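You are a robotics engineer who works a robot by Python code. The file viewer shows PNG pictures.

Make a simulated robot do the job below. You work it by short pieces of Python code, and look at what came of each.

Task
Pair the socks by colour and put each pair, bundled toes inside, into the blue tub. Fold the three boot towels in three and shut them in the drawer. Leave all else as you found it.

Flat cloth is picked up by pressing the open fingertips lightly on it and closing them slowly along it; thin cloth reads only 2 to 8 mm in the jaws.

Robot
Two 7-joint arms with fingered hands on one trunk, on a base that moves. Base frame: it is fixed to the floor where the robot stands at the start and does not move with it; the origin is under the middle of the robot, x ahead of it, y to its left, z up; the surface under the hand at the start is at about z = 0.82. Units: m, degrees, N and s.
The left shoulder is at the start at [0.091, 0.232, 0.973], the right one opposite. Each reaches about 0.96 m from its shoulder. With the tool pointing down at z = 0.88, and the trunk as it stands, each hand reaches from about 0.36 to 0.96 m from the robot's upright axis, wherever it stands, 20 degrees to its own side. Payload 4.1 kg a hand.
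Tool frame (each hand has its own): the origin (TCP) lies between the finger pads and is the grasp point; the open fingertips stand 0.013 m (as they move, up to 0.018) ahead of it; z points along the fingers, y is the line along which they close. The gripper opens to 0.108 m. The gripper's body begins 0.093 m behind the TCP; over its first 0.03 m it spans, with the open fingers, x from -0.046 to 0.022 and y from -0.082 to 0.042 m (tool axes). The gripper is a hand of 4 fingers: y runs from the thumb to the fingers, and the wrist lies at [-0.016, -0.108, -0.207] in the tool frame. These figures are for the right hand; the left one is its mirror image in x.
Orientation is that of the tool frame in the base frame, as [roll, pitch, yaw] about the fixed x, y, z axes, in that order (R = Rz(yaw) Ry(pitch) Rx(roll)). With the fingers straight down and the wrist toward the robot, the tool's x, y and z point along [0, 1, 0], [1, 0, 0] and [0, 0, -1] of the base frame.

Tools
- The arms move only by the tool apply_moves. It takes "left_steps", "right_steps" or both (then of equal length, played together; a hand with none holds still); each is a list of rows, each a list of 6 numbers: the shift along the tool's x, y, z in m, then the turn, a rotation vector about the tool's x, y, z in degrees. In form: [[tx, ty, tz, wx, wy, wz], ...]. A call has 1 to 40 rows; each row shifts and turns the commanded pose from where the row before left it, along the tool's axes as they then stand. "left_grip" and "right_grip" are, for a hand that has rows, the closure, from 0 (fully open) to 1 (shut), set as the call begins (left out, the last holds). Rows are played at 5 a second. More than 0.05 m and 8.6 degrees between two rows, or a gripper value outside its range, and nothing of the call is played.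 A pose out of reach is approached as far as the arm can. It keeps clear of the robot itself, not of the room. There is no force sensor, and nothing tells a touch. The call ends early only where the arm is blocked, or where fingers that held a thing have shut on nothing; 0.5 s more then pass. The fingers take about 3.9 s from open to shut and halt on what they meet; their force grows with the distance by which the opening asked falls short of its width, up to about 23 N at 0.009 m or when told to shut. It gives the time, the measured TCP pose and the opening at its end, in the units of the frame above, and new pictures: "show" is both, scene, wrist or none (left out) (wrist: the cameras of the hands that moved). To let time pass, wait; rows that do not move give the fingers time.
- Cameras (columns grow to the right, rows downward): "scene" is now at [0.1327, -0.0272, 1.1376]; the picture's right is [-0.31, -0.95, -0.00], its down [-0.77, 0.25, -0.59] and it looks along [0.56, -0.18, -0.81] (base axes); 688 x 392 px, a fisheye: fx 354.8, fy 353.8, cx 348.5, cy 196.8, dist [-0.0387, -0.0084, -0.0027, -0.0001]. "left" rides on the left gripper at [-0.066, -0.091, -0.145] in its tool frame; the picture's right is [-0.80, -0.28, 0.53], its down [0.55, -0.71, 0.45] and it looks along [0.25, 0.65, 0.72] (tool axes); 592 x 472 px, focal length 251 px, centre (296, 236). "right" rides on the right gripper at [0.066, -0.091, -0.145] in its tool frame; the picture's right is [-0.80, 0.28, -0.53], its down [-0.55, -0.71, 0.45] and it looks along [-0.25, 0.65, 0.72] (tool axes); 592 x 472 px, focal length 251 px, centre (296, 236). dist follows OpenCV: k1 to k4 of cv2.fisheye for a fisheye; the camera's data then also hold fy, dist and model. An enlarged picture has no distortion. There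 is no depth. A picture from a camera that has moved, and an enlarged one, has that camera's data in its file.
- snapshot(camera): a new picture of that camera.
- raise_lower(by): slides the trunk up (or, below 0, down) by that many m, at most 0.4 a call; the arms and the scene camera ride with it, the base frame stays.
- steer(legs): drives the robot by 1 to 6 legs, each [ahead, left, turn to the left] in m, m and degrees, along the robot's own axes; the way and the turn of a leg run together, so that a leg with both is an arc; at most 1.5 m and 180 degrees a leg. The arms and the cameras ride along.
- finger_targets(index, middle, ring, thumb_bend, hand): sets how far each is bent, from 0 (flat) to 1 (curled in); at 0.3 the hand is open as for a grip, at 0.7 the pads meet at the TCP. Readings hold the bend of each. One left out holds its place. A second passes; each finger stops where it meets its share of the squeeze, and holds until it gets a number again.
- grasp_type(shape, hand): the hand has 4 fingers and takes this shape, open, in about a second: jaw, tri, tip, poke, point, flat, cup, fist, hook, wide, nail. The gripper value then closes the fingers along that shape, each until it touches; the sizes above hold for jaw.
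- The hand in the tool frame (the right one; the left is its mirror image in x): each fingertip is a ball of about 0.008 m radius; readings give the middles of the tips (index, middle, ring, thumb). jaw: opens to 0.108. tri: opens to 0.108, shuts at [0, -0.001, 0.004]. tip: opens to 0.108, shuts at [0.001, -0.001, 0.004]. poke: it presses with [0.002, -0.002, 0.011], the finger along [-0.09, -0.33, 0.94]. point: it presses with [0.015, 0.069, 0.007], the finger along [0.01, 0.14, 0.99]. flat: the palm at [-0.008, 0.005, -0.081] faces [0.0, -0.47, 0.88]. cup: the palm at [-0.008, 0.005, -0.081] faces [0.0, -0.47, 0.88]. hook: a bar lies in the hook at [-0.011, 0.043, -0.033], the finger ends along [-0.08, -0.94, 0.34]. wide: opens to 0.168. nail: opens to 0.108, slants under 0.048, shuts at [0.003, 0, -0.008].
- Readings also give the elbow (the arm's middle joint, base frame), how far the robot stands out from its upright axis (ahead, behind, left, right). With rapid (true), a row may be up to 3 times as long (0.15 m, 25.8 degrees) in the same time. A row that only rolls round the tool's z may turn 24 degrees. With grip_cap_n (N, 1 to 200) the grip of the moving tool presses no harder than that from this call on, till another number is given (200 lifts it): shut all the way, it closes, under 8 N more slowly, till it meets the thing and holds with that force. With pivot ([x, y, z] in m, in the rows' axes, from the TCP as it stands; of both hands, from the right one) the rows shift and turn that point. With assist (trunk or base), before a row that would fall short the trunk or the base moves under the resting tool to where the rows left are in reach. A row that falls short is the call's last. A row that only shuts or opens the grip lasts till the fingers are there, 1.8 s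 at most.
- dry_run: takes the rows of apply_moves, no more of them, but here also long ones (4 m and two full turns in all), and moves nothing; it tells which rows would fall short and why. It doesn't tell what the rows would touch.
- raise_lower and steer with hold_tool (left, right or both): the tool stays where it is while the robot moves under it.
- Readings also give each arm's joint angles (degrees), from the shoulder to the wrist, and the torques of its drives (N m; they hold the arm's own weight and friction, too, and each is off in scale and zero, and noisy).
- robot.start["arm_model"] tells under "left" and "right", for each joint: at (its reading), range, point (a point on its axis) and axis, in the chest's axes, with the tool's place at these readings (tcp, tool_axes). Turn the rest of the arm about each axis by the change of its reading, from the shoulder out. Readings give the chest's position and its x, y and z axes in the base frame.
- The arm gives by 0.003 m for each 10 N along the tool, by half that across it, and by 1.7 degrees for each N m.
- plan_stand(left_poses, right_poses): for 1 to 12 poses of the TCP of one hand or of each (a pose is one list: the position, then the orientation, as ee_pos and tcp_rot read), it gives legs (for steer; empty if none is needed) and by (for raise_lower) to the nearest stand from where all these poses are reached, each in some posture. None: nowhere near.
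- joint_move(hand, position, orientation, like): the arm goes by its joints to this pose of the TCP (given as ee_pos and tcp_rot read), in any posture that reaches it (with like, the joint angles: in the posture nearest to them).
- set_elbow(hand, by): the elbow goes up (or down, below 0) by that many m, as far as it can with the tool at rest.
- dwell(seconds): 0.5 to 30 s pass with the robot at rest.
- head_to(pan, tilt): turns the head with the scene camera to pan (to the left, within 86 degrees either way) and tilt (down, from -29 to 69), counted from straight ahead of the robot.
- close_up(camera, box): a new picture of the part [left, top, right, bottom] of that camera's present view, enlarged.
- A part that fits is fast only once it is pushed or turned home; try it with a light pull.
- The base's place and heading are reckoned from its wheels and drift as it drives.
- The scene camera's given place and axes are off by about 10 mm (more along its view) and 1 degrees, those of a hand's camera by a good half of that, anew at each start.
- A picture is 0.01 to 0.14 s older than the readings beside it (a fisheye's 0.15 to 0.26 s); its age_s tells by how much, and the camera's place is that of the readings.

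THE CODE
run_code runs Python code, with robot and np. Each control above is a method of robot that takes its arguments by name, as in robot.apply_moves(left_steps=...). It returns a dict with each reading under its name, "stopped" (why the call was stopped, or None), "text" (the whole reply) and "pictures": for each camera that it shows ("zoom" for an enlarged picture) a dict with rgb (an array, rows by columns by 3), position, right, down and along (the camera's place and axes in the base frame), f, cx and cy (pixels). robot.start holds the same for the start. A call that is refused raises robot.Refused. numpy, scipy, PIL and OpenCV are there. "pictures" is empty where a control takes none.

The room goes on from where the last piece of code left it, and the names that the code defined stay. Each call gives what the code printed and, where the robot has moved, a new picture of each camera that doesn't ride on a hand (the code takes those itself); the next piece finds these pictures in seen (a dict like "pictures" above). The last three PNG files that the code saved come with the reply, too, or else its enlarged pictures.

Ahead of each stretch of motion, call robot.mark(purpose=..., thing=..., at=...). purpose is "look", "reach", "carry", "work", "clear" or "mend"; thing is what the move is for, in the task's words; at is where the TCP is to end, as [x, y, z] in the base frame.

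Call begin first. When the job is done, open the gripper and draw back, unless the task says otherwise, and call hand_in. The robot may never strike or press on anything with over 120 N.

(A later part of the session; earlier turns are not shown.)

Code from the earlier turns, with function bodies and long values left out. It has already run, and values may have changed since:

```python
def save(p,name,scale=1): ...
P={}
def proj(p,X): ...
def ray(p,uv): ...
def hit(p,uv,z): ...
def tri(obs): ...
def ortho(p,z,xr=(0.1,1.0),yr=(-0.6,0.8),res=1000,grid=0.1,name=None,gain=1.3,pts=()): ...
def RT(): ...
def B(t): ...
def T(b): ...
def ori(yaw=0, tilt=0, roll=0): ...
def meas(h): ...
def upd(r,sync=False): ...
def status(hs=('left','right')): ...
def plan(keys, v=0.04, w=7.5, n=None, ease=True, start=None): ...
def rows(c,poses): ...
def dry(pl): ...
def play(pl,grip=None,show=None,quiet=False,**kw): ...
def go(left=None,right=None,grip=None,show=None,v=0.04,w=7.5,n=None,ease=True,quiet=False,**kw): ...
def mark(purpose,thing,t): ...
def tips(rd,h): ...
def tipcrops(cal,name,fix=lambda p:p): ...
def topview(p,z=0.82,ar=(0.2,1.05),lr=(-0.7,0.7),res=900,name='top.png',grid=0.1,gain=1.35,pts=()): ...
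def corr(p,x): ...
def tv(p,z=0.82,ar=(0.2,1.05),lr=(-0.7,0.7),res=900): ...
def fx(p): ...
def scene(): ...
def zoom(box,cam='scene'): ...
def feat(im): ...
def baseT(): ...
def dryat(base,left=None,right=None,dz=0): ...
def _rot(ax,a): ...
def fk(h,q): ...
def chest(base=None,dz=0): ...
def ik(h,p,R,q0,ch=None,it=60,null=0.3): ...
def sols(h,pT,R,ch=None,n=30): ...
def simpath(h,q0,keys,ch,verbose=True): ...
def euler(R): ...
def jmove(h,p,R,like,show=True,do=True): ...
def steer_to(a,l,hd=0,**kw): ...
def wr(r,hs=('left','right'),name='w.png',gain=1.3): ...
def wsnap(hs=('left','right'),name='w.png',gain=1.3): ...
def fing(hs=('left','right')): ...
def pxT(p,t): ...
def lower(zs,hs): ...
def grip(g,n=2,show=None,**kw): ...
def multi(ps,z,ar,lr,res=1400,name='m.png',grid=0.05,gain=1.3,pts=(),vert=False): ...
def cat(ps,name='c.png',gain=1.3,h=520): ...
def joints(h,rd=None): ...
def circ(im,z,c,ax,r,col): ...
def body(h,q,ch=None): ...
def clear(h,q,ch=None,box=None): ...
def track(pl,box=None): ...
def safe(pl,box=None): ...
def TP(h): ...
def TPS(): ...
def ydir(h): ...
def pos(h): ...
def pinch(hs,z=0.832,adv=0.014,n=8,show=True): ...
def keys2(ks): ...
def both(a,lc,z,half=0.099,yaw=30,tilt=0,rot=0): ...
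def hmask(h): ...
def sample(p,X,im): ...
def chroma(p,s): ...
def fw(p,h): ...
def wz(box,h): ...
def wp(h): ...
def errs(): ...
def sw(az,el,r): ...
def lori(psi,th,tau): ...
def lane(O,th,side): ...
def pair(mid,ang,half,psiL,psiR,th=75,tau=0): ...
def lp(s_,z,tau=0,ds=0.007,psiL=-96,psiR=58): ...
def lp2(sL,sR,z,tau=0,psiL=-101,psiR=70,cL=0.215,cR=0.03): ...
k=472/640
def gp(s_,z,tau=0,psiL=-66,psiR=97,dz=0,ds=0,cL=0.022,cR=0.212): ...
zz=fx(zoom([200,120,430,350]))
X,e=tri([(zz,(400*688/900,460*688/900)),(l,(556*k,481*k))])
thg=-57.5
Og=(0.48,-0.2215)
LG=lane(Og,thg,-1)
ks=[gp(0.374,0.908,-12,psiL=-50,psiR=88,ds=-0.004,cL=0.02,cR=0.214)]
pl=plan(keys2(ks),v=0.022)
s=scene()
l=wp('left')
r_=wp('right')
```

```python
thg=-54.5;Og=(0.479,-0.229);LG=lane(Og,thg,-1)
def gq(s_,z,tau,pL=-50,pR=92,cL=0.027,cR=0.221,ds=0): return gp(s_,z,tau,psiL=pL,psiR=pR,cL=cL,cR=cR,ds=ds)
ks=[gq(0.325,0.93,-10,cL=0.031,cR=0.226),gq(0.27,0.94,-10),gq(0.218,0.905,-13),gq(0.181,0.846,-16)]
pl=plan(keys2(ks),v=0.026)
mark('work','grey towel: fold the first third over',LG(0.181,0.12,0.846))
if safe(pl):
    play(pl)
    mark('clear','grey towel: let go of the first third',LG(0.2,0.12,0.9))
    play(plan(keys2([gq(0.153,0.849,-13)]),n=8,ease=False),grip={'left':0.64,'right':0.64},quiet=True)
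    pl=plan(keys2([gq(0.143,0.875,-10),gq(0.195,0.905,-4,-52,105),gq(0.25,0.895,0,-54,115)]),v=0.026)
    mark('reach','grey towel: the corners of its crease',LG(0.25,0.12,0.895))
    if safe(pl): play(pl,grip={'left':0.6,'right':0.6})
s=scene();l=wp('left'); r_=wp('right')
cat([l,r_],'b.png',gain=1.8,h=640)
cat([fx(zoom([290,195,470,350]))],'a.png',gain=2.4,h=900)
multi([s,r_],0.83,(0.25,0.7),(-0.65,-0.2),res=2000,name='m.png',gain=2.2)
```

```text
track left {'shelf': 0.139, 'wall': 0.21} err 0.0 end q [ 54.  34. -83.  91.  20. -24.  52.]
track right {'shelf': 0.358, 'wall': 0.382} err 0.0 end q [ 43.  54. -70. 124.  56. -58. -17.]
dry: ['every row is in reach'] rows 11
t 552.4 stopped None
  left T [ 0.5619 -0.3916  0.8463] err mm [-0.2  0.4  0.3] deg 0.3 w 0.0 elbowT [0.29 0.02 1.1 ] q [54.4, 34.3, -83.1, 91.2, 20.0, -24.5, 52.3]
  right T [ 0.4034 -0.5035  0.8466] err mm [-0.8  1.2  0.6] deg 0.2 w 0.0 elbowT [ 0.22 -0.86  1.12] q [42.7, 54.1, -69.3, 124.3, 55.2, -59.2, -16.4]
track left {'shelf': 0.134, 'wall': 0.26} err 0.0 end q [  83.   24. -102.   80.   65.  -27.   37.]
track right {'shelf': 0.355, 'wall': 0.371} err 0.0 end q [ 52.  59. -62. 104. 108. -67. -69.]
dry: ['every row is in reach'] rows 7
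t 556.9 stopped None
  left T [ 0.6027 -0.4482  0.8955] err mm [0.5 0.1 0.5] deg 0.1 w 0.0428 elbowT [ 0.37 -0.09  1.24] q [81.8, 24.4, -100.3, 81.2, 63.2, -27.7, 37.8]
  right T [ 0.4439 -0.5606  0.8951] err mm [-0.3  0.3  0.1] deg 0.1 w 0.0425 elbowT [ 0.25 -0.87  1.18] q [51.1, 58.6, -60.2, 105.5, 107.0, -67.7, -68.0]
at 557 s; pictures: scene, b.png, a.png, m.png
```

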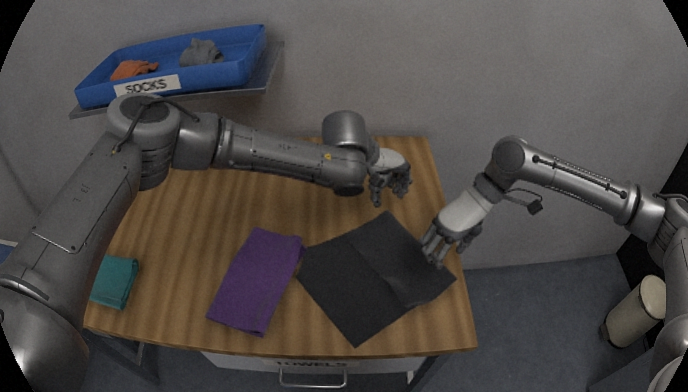

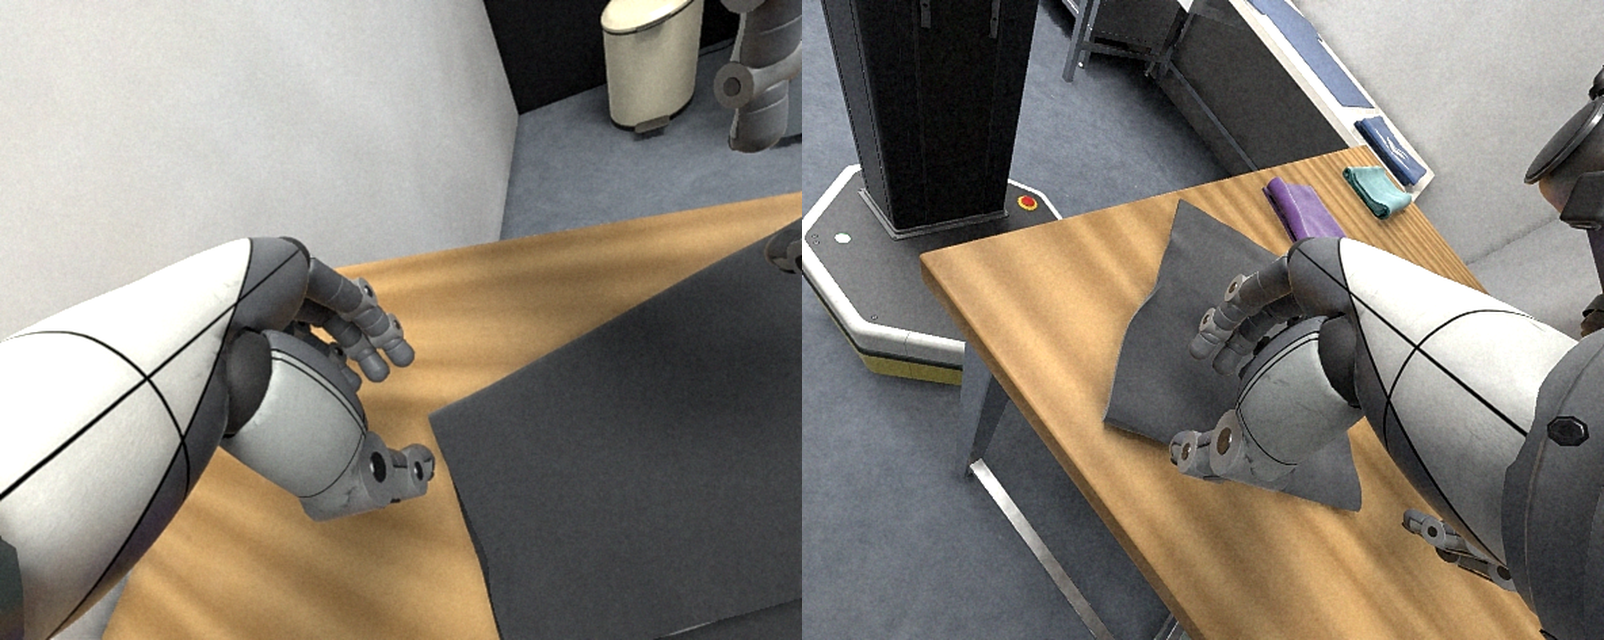

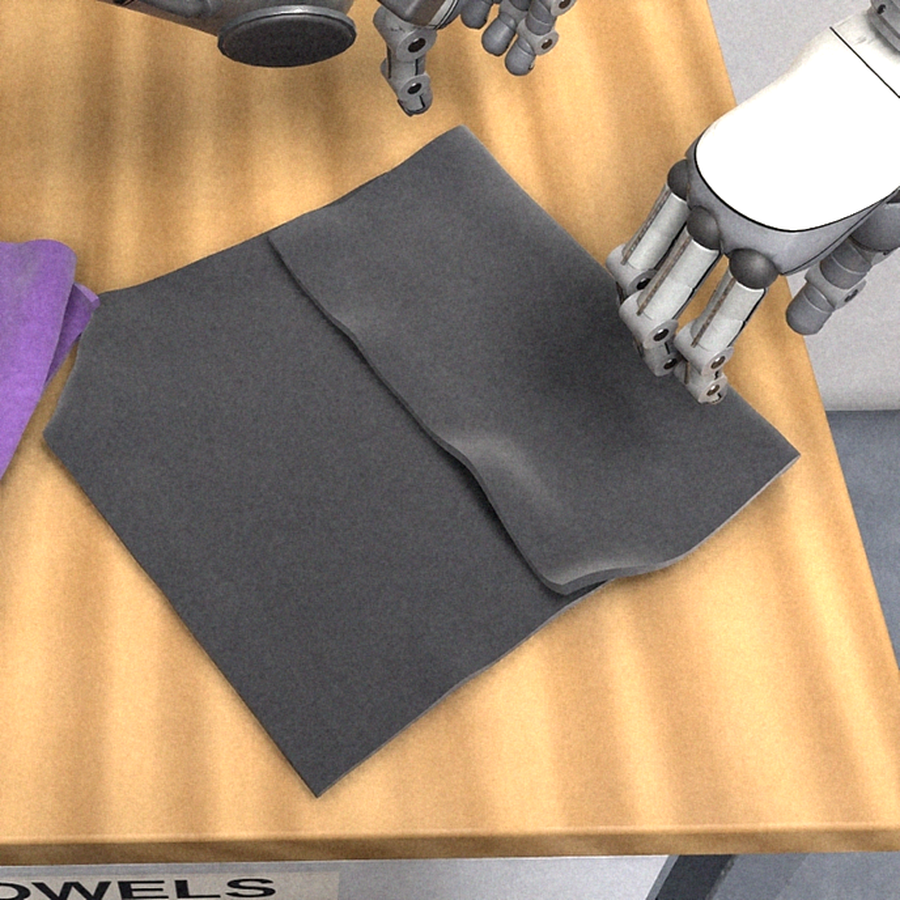

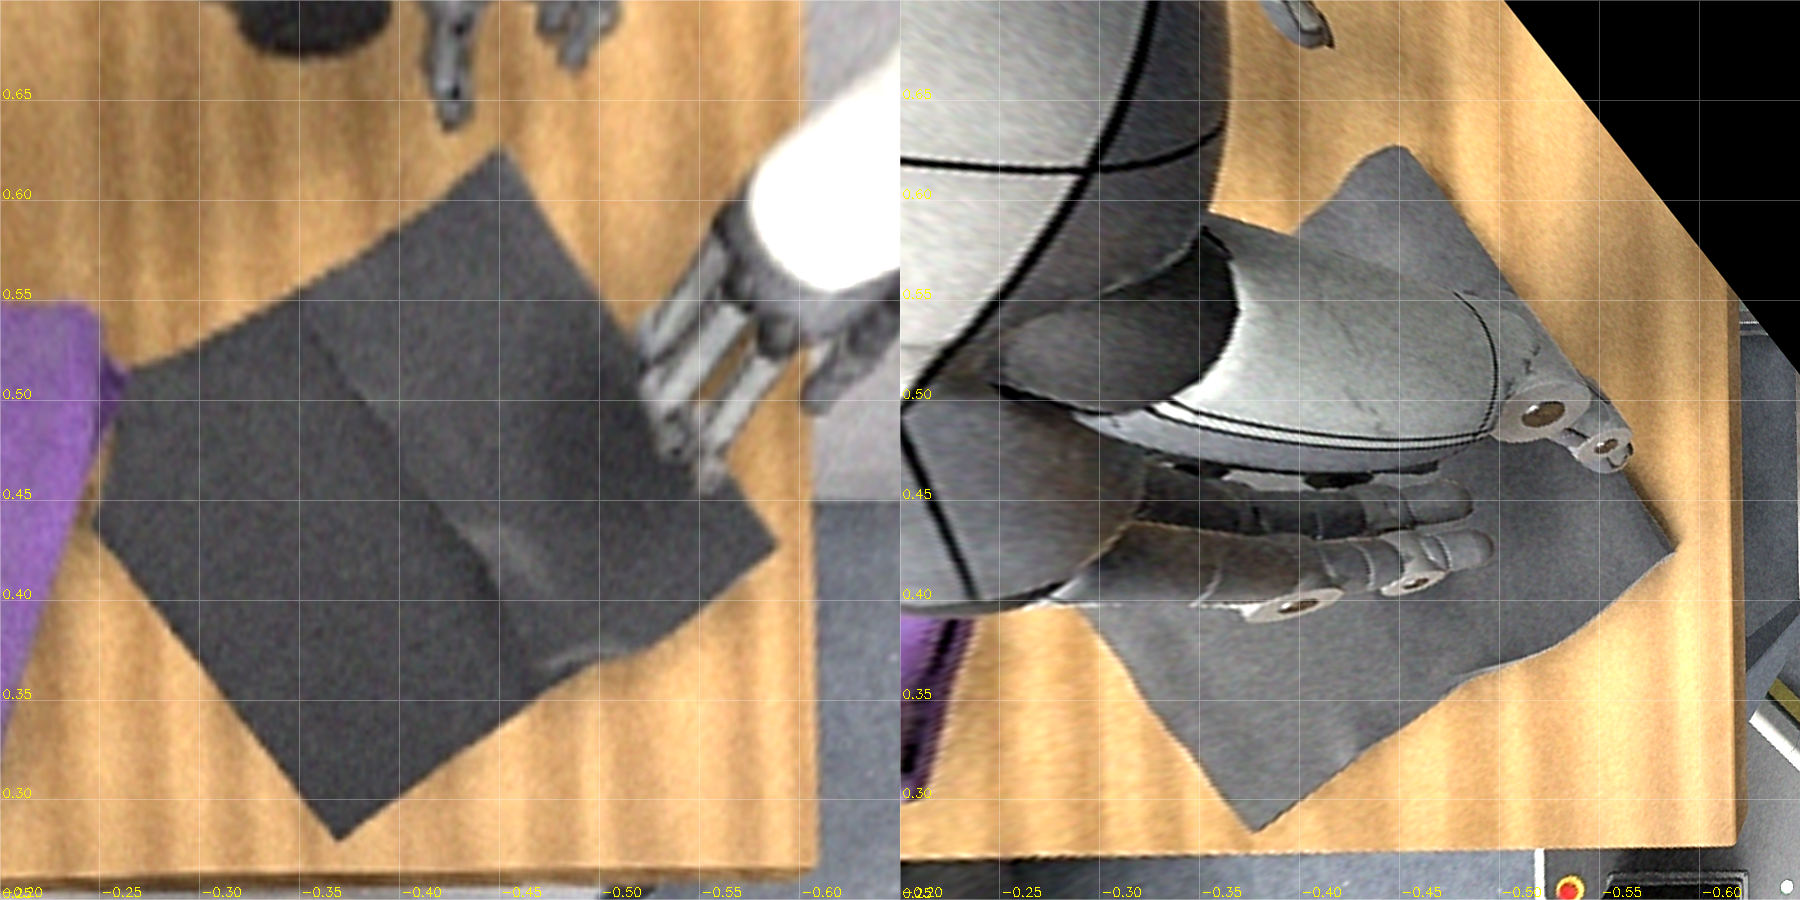

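```python
def g2(sL,sR,z,tau=0,pL=-54,pR=120,dz=0): return (LG(sL,0.036,z+dz),lori(pL,thg,tau)),(LG(sR,0.223,z),lori(pR,thg,tau))
mark('reach','grey towel: pinch the corners of its crease',LG(0.251,0.13,0.833))
pl=plan(keys2([g2(0.253,0.249,0.868),g2(0.253,0.249,0.848)]),v=0.018)
if safe(pl):
    play(pl,grip={'left':0.63,'right':0.63},quiet=True)
    pinch(['left','right'],z=0.833,adv={'left':-0.011,'right':0.011})
l=wz([200,180,480,420],'left'); r_=wz([130,180,410,420],'right')
cat([l,r_],'b.png',gain=2.0,h=700)
```

```text
track left {'shelf': 0.14, 'wall': 0.263} err 0.0 end q [  77.   20. -101.   75.   60.  -26.   37.]
track right {'shelf': 0.383, 'wall': 0.365} err 0.0 end q [ 49.  54. -62.  99. 105. -69. -76.]
dry: ['every row is in reach'] rows 4
left press err [-0.5  1.3  3.6]
right press err [-0.1  1.3  4.1]
t 561.7 stopped None
  left T [ 0.5901 -0.4459  0.837 ] err mm [-0.  1.  4.] deg 0.1 w 0.0017 elbowT [ 0.36 -0.09  1.2 ] q [75.7, 21.6, -101.1, 77.0, 56.3, -25.5, 39.9]
  right T [ 0.4364 -0.5495  0.8376] err mm [-0.1  2.2  4.6] deg 0.2 w 0.001 elbowT [ 0.25 -0.85  1.15] q [49.0, 53.4, -63.7, 100.2, 104.2, -67.1, -74.9]
  left w 0.0017 bend [0.71, 0.71, 0.72, 0.64] tipz [0.8333 0.8323 0.837  0.8344] tool [[-0.0105, 0.0034, 0.0037], [0.0105, 0.0043, 0.0047], [0.0288, -0.0003, 0.0001], [0.0, -0.0164, 0.0026]]
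  right w 0.001 bend [0.67, 0.69, 0.71, 0.7] tipz [0.8327 0.8335 0.8368 0.8338] tool [[0.0088, 0.01, 0.0049], [-0.0106, 0.0087, 0.0041], [-0.0262, 0.0023, 0.0008], [0.0004, -0.0117, 0.0038]]
at 562 s; pictures: scene, b.png
```

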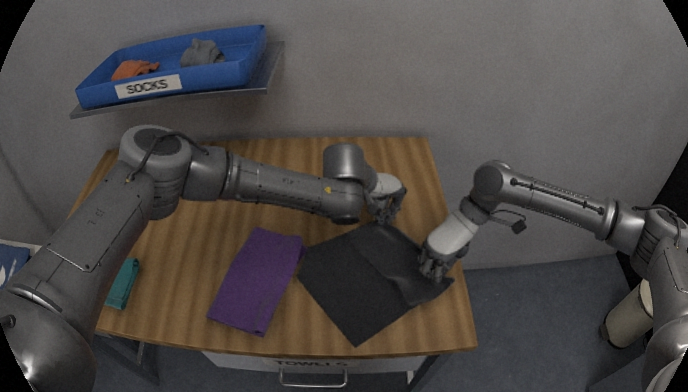

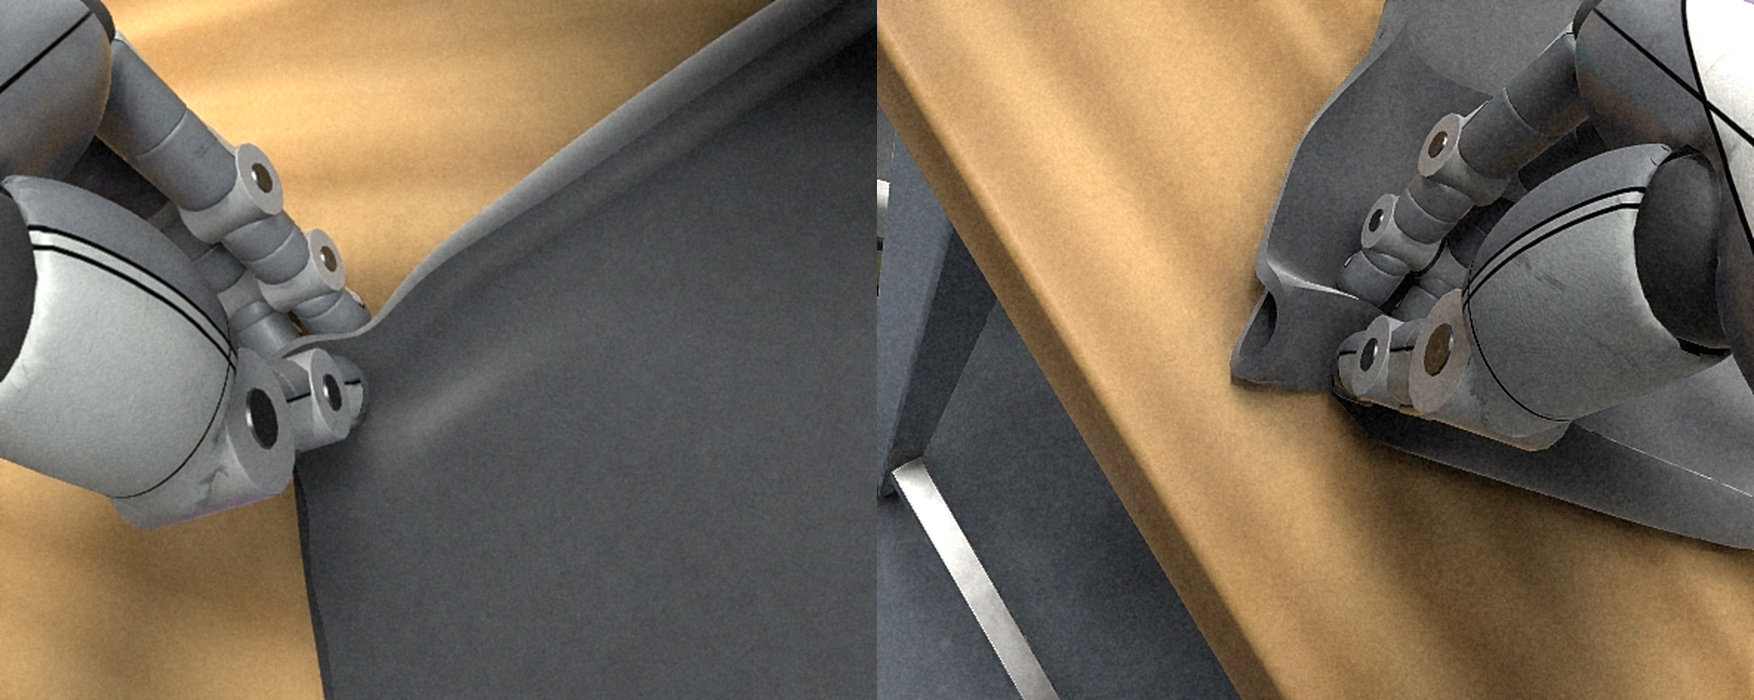

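```python
mark('work','grey towel: fold the doubled part over the last third',LG(0.043,0.13,0.857))
ks=[g2(s_+0.003,s_,z,t,pL,pR) for s_,z,t,pL,pR in[(0.23,0.858,0,-54,120),(0.205,0.886,-1,-54,119),(0.165,0.911,-4,-54,118),(0.122,0.915,-8,-54,117)]]
pl=plan(keys2(ks),v=0.026)
if safe(pl): play(pl)
l=wp('left'); r_=wp('right')
cat([l,r_],'b.png',gain=1.9,h=640)
cat([fx(zoom([290,195,470,350]))],'a.png',gain=2.4,h=800)
```

```text
track left {'shelf': 0.141, 'wall': 0.275} err 0.0 end q [ 67.  45. -92. 107.  34. -31.  51.]
track right {'shelf': 0.345, 'wall': 0.373} err 0.0 end q [ 55.  53. -68. 125.  87. -64. -40.]
dry: ['every row is in reach'] rows 8
t 564.9 stopped None
  left T [ 0.5217 -0.3502  0.9148] err mm [-0.5  1.5 -0.2] deg 0.0 w 0.0 elbowT [0.31 0.07 1.21] q [67.6, 45.6, -91.8, 108.2, 33.1, -30.7, 51.6]
  right T [ 0.3675 -0.4561  0.9145] err mm [-0.8  1.7 -0.5] deg 0.2 w 0.0 elbowT [ 0.28 -0.84  1.17] q [55.3, 52.6, -68.3, 125.9, 85.5, -64.4, -38.3]
at 565 s; pictures: scene, b.png, a.png
```

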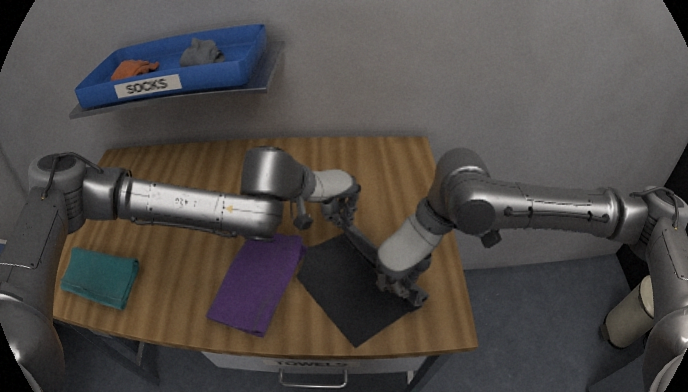

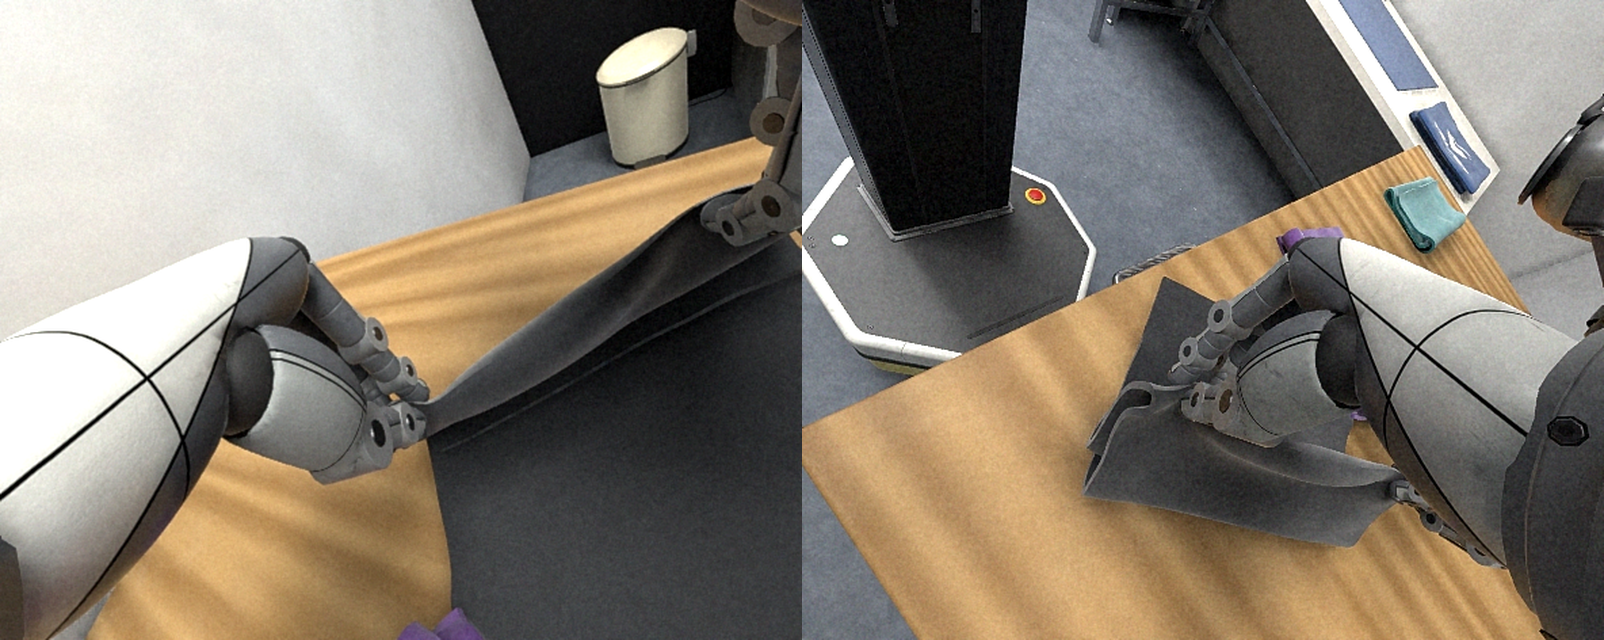

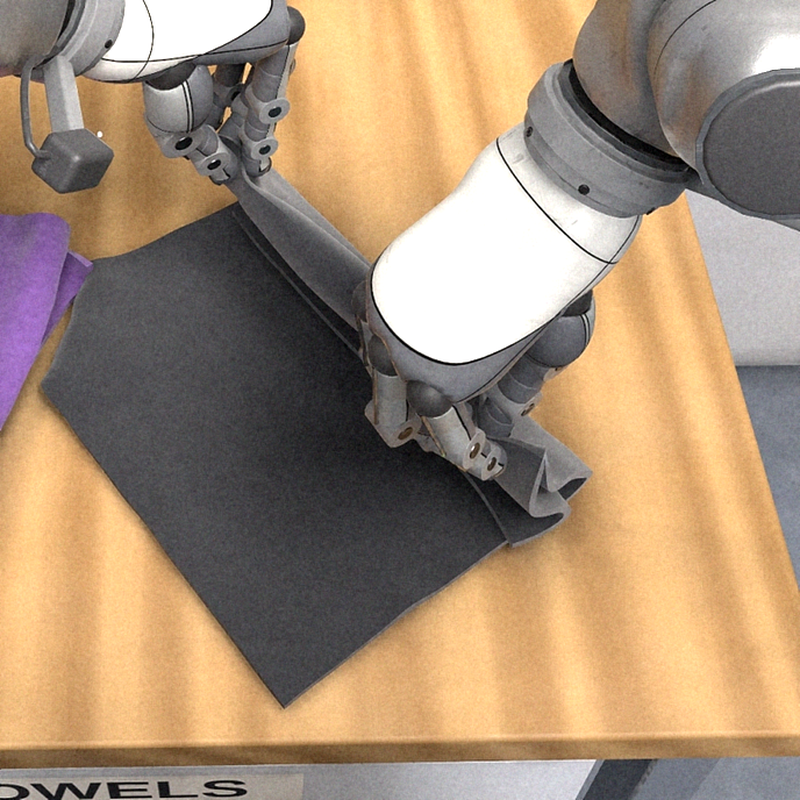

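```python
ks=[g2(0.083,0.074,0.899,-12,-54,116,0.003),g2(0.057,0.044,0.874,-15,-54,115,0.005),g2(0.045,0.031,0.852,-16,-54,114,0.006)]
pl=plan(keys2(ks),v=0.024)
if safe(pl):
    play(pl)
    za=fx(zoom([280,215,420,355]));ra=wp('right');la=wp('left')
cat([la,ra],'b.png',gain=1.9,h=640)
cat([za],'a.png',gain=2.4,h=800)
```

```text
track left {'shelf': 0.161, 'wall': 0.35} err 0.0 end q [ 47.  52. -83. 110.  13. -22.  51.]
track right {'shelf': 0.343, 'wall': 0.471} err 0.0 end q [ 52.  39. -79. 127.  60. -68. -18.]
dry: ['every row is in reach'] rows 7
t 567.6 stopped None
  left T [ 0.4761 -0.286   0.8577] err mm [ 0.3  0.5 -0.3] deg 0.1 w 0.0 elbowT [0.22 0.13 1.12] q [46.2, 52.5, -82.3, 110.5, 13.5, -22.4, 51.1]
  right T [ 0.3154 -0.3821  0.8515] err mm [-0.   1.6 -0.5] deg 0.3 w 0.0 elbowT [ 0.29 -0.76  1.1 ] q [51.7, 38.2, -78.8, 127.0, 59.4, -69.0, -17.6]
at 568 s; pictures: scene, b.png, a.png
```

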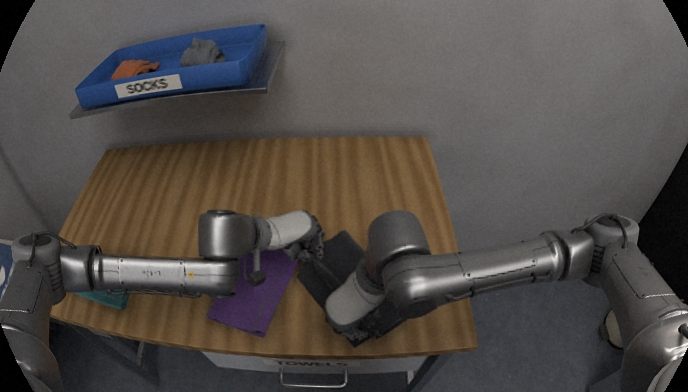

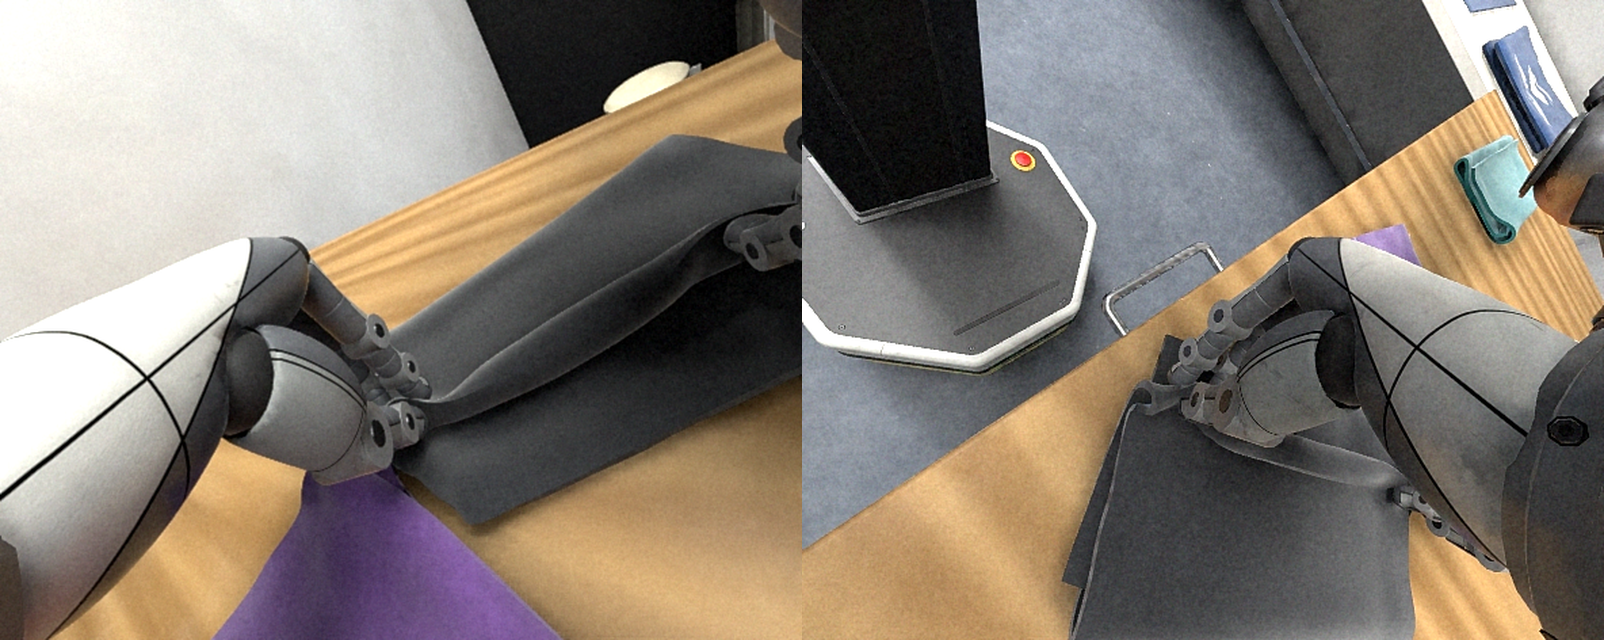

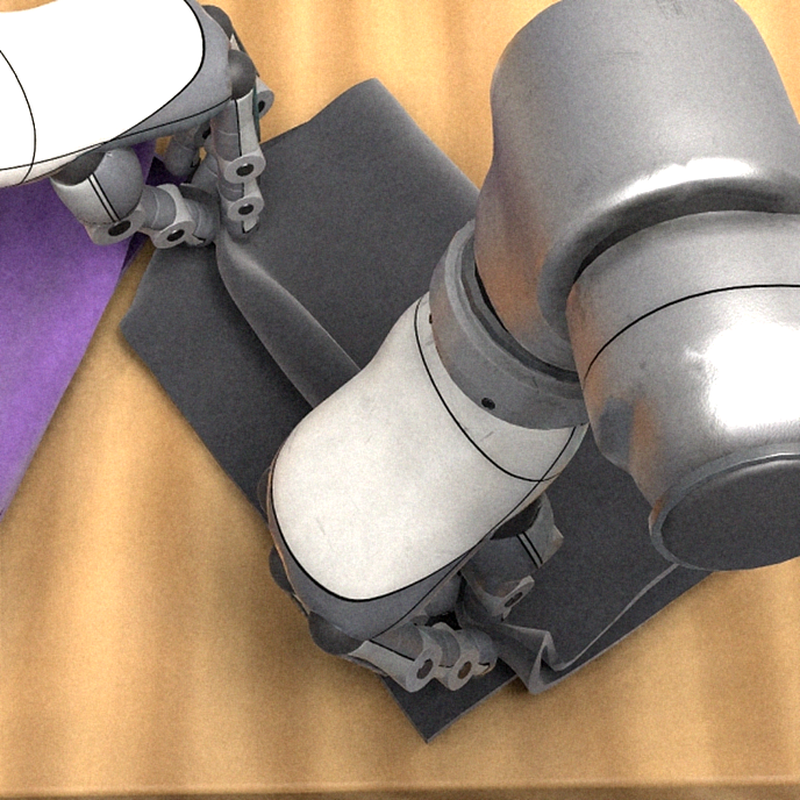

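```python
mark('clear','grey towel: let go of the fold',LG(0.0,0.13,0.96))
play(plan(keys2([g2(0.014,0.002,0.855,-12,-54,114,0.012)]),n=8,ease=False),grip={'left':0.63,'right':0.63},quiet=True)
pl=plan({'left':[(LG(0.002,0.036,0.895),lori(-54,thg,-6)),((0.43,-0.06,0.98),ori(-35))],'right':[(LG(-0.01,0.223,0.885),lori(110,thg,-6)),((0.33,-0.50,0.98),ori(50))]},v=0.035)
if safe(pl): play(pl,grip={'left':0.55,'right':0.55})
s=scene();l=wp('left'); r_=wp('right')
cat([l,r_],'b.png',gain=1.8,h=640)
cat([fx(zoom([200,200,430,365]))],'a.png',gain=2.2,h=1000)
multi([s],0.83,(0.24,0.65),(-0.6,0.0),res=2400,name='m.png',gain=2.2)
```

```text
track left {'shelf': 0.18, 'wall': 0.412} err 0.0 end q [ 67.  88. -95. 132.  42. -29.  49.]
track right {'shelf': 0.345, 'wall': 0.493} err 0.095 end q [ 28.  62. -50. 143.  40. -70.  36.]
dry: ['every row is in reach'] rows 11
t 573.0 stopped None
  left T [ 0.4298 -0.0592  0.9798] err mm [-0.2  0.8 -0.2] deg 0.2 w 0.0469 elbowT [0.12 0.23 1.33] q [66.6, 88.6, -95.5, 132.0, 41.9, -28.9, 48.8]
  right T [ 0.3294 -0.4988  0.9804] err mm [-0.6  1.2  0.4] deg 0.2 w 0.0476 elbowT [ 0.25 -0.87  1.38] q [94.1, 70.2, -133.6, 144.3, 0.0, -35.3, 91.7]
at 573 s; pictures: scene, b.png, a.png, m.png
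```

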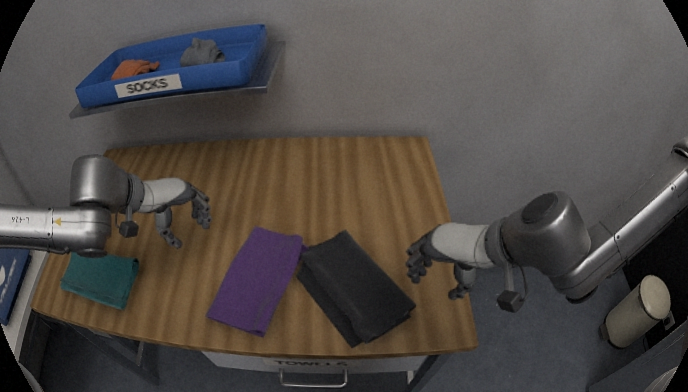

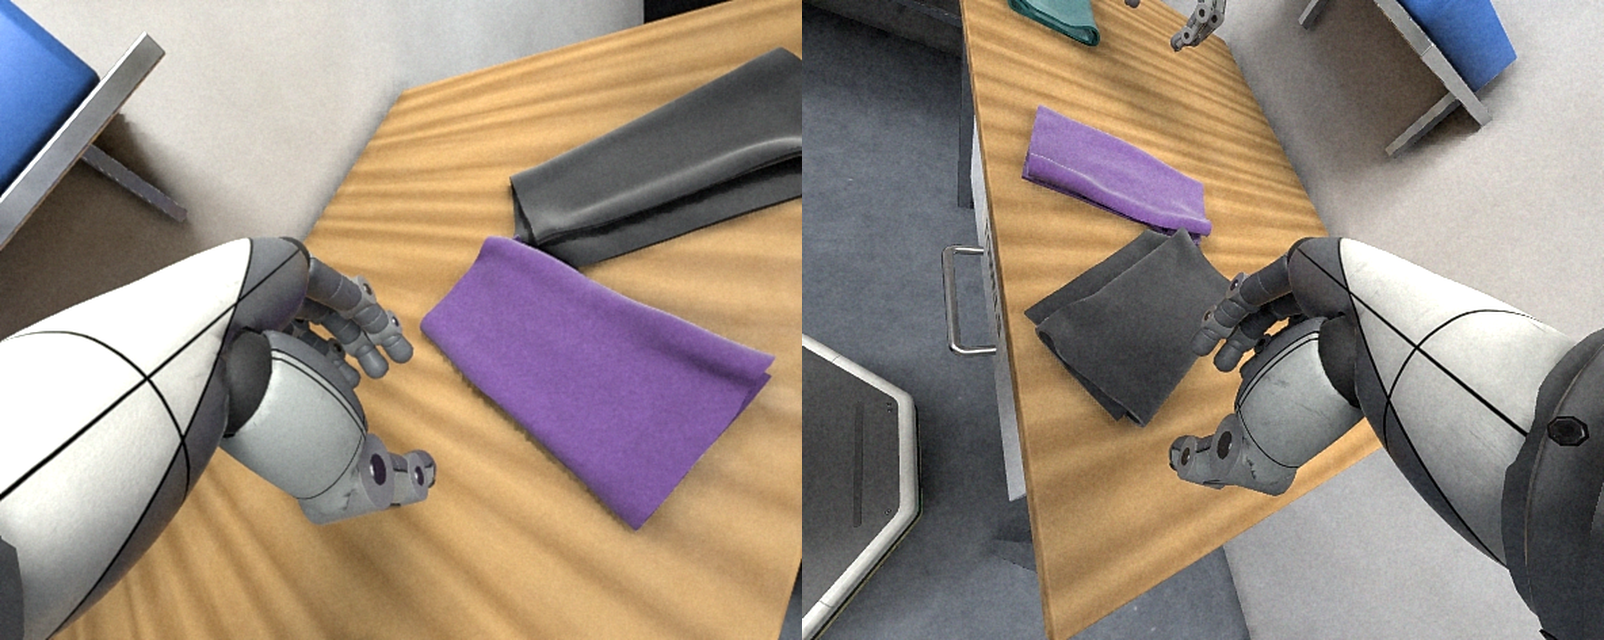

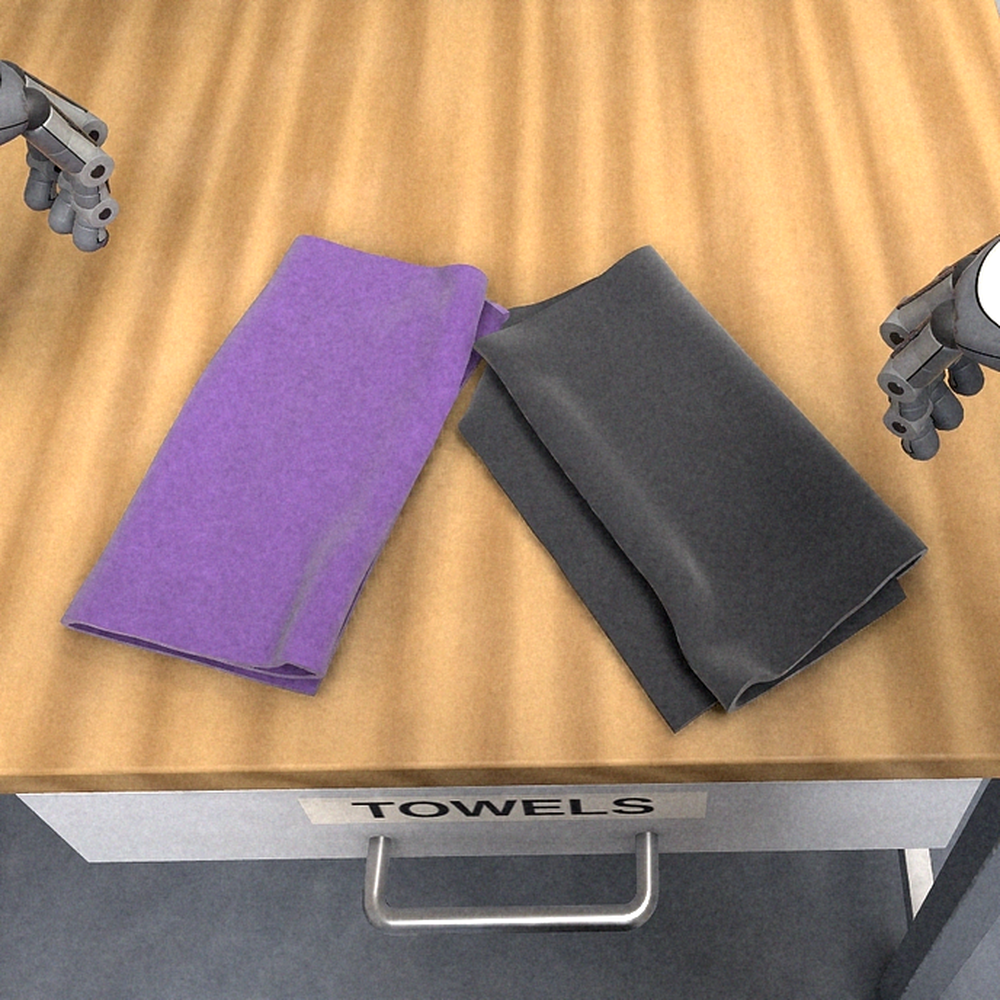

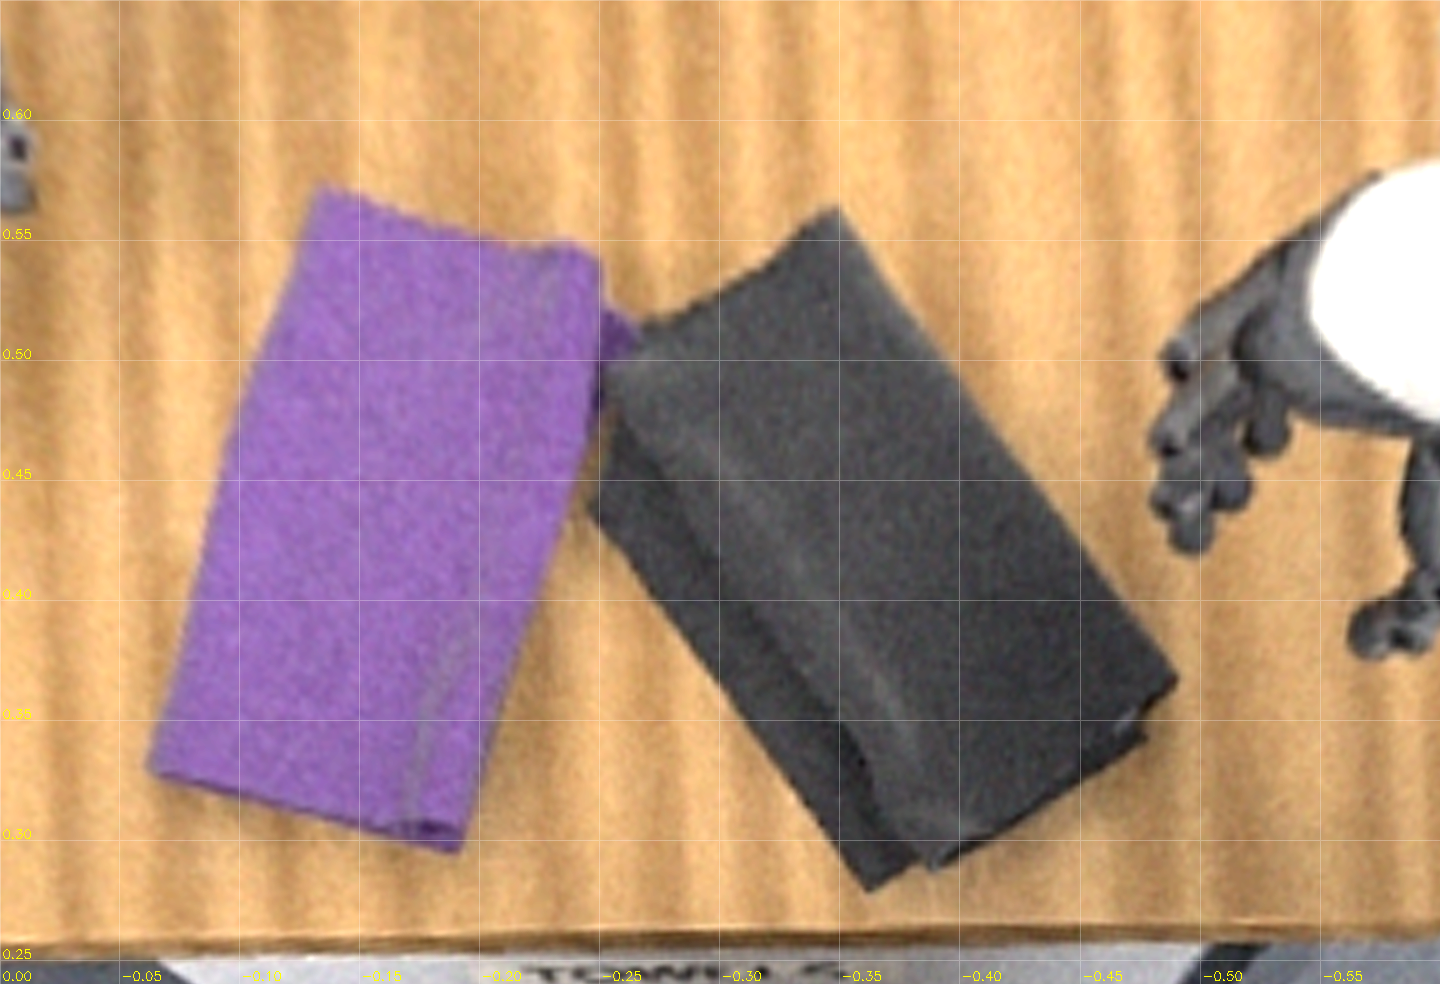

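```python
cat([wz([155,205,275,325],'right'),wz([365,110,455,210],'left')],'b.png',gain=2.3,h=760)
cat([fx(zoom([335,290,425,355]))],'a.png',gain=2.6,h=900)
P['s30']=s;P['r30']=r_;P['zh']=fx(zoom([255,345,375,392]));P['zhr']=wz([85,160,175,290],'right')
cat([P['zh'],P['zhr']],'c.png',gain=1.6,h=760)
```

```text
at 573 s; pictures: b.png, a.png, c.png
```

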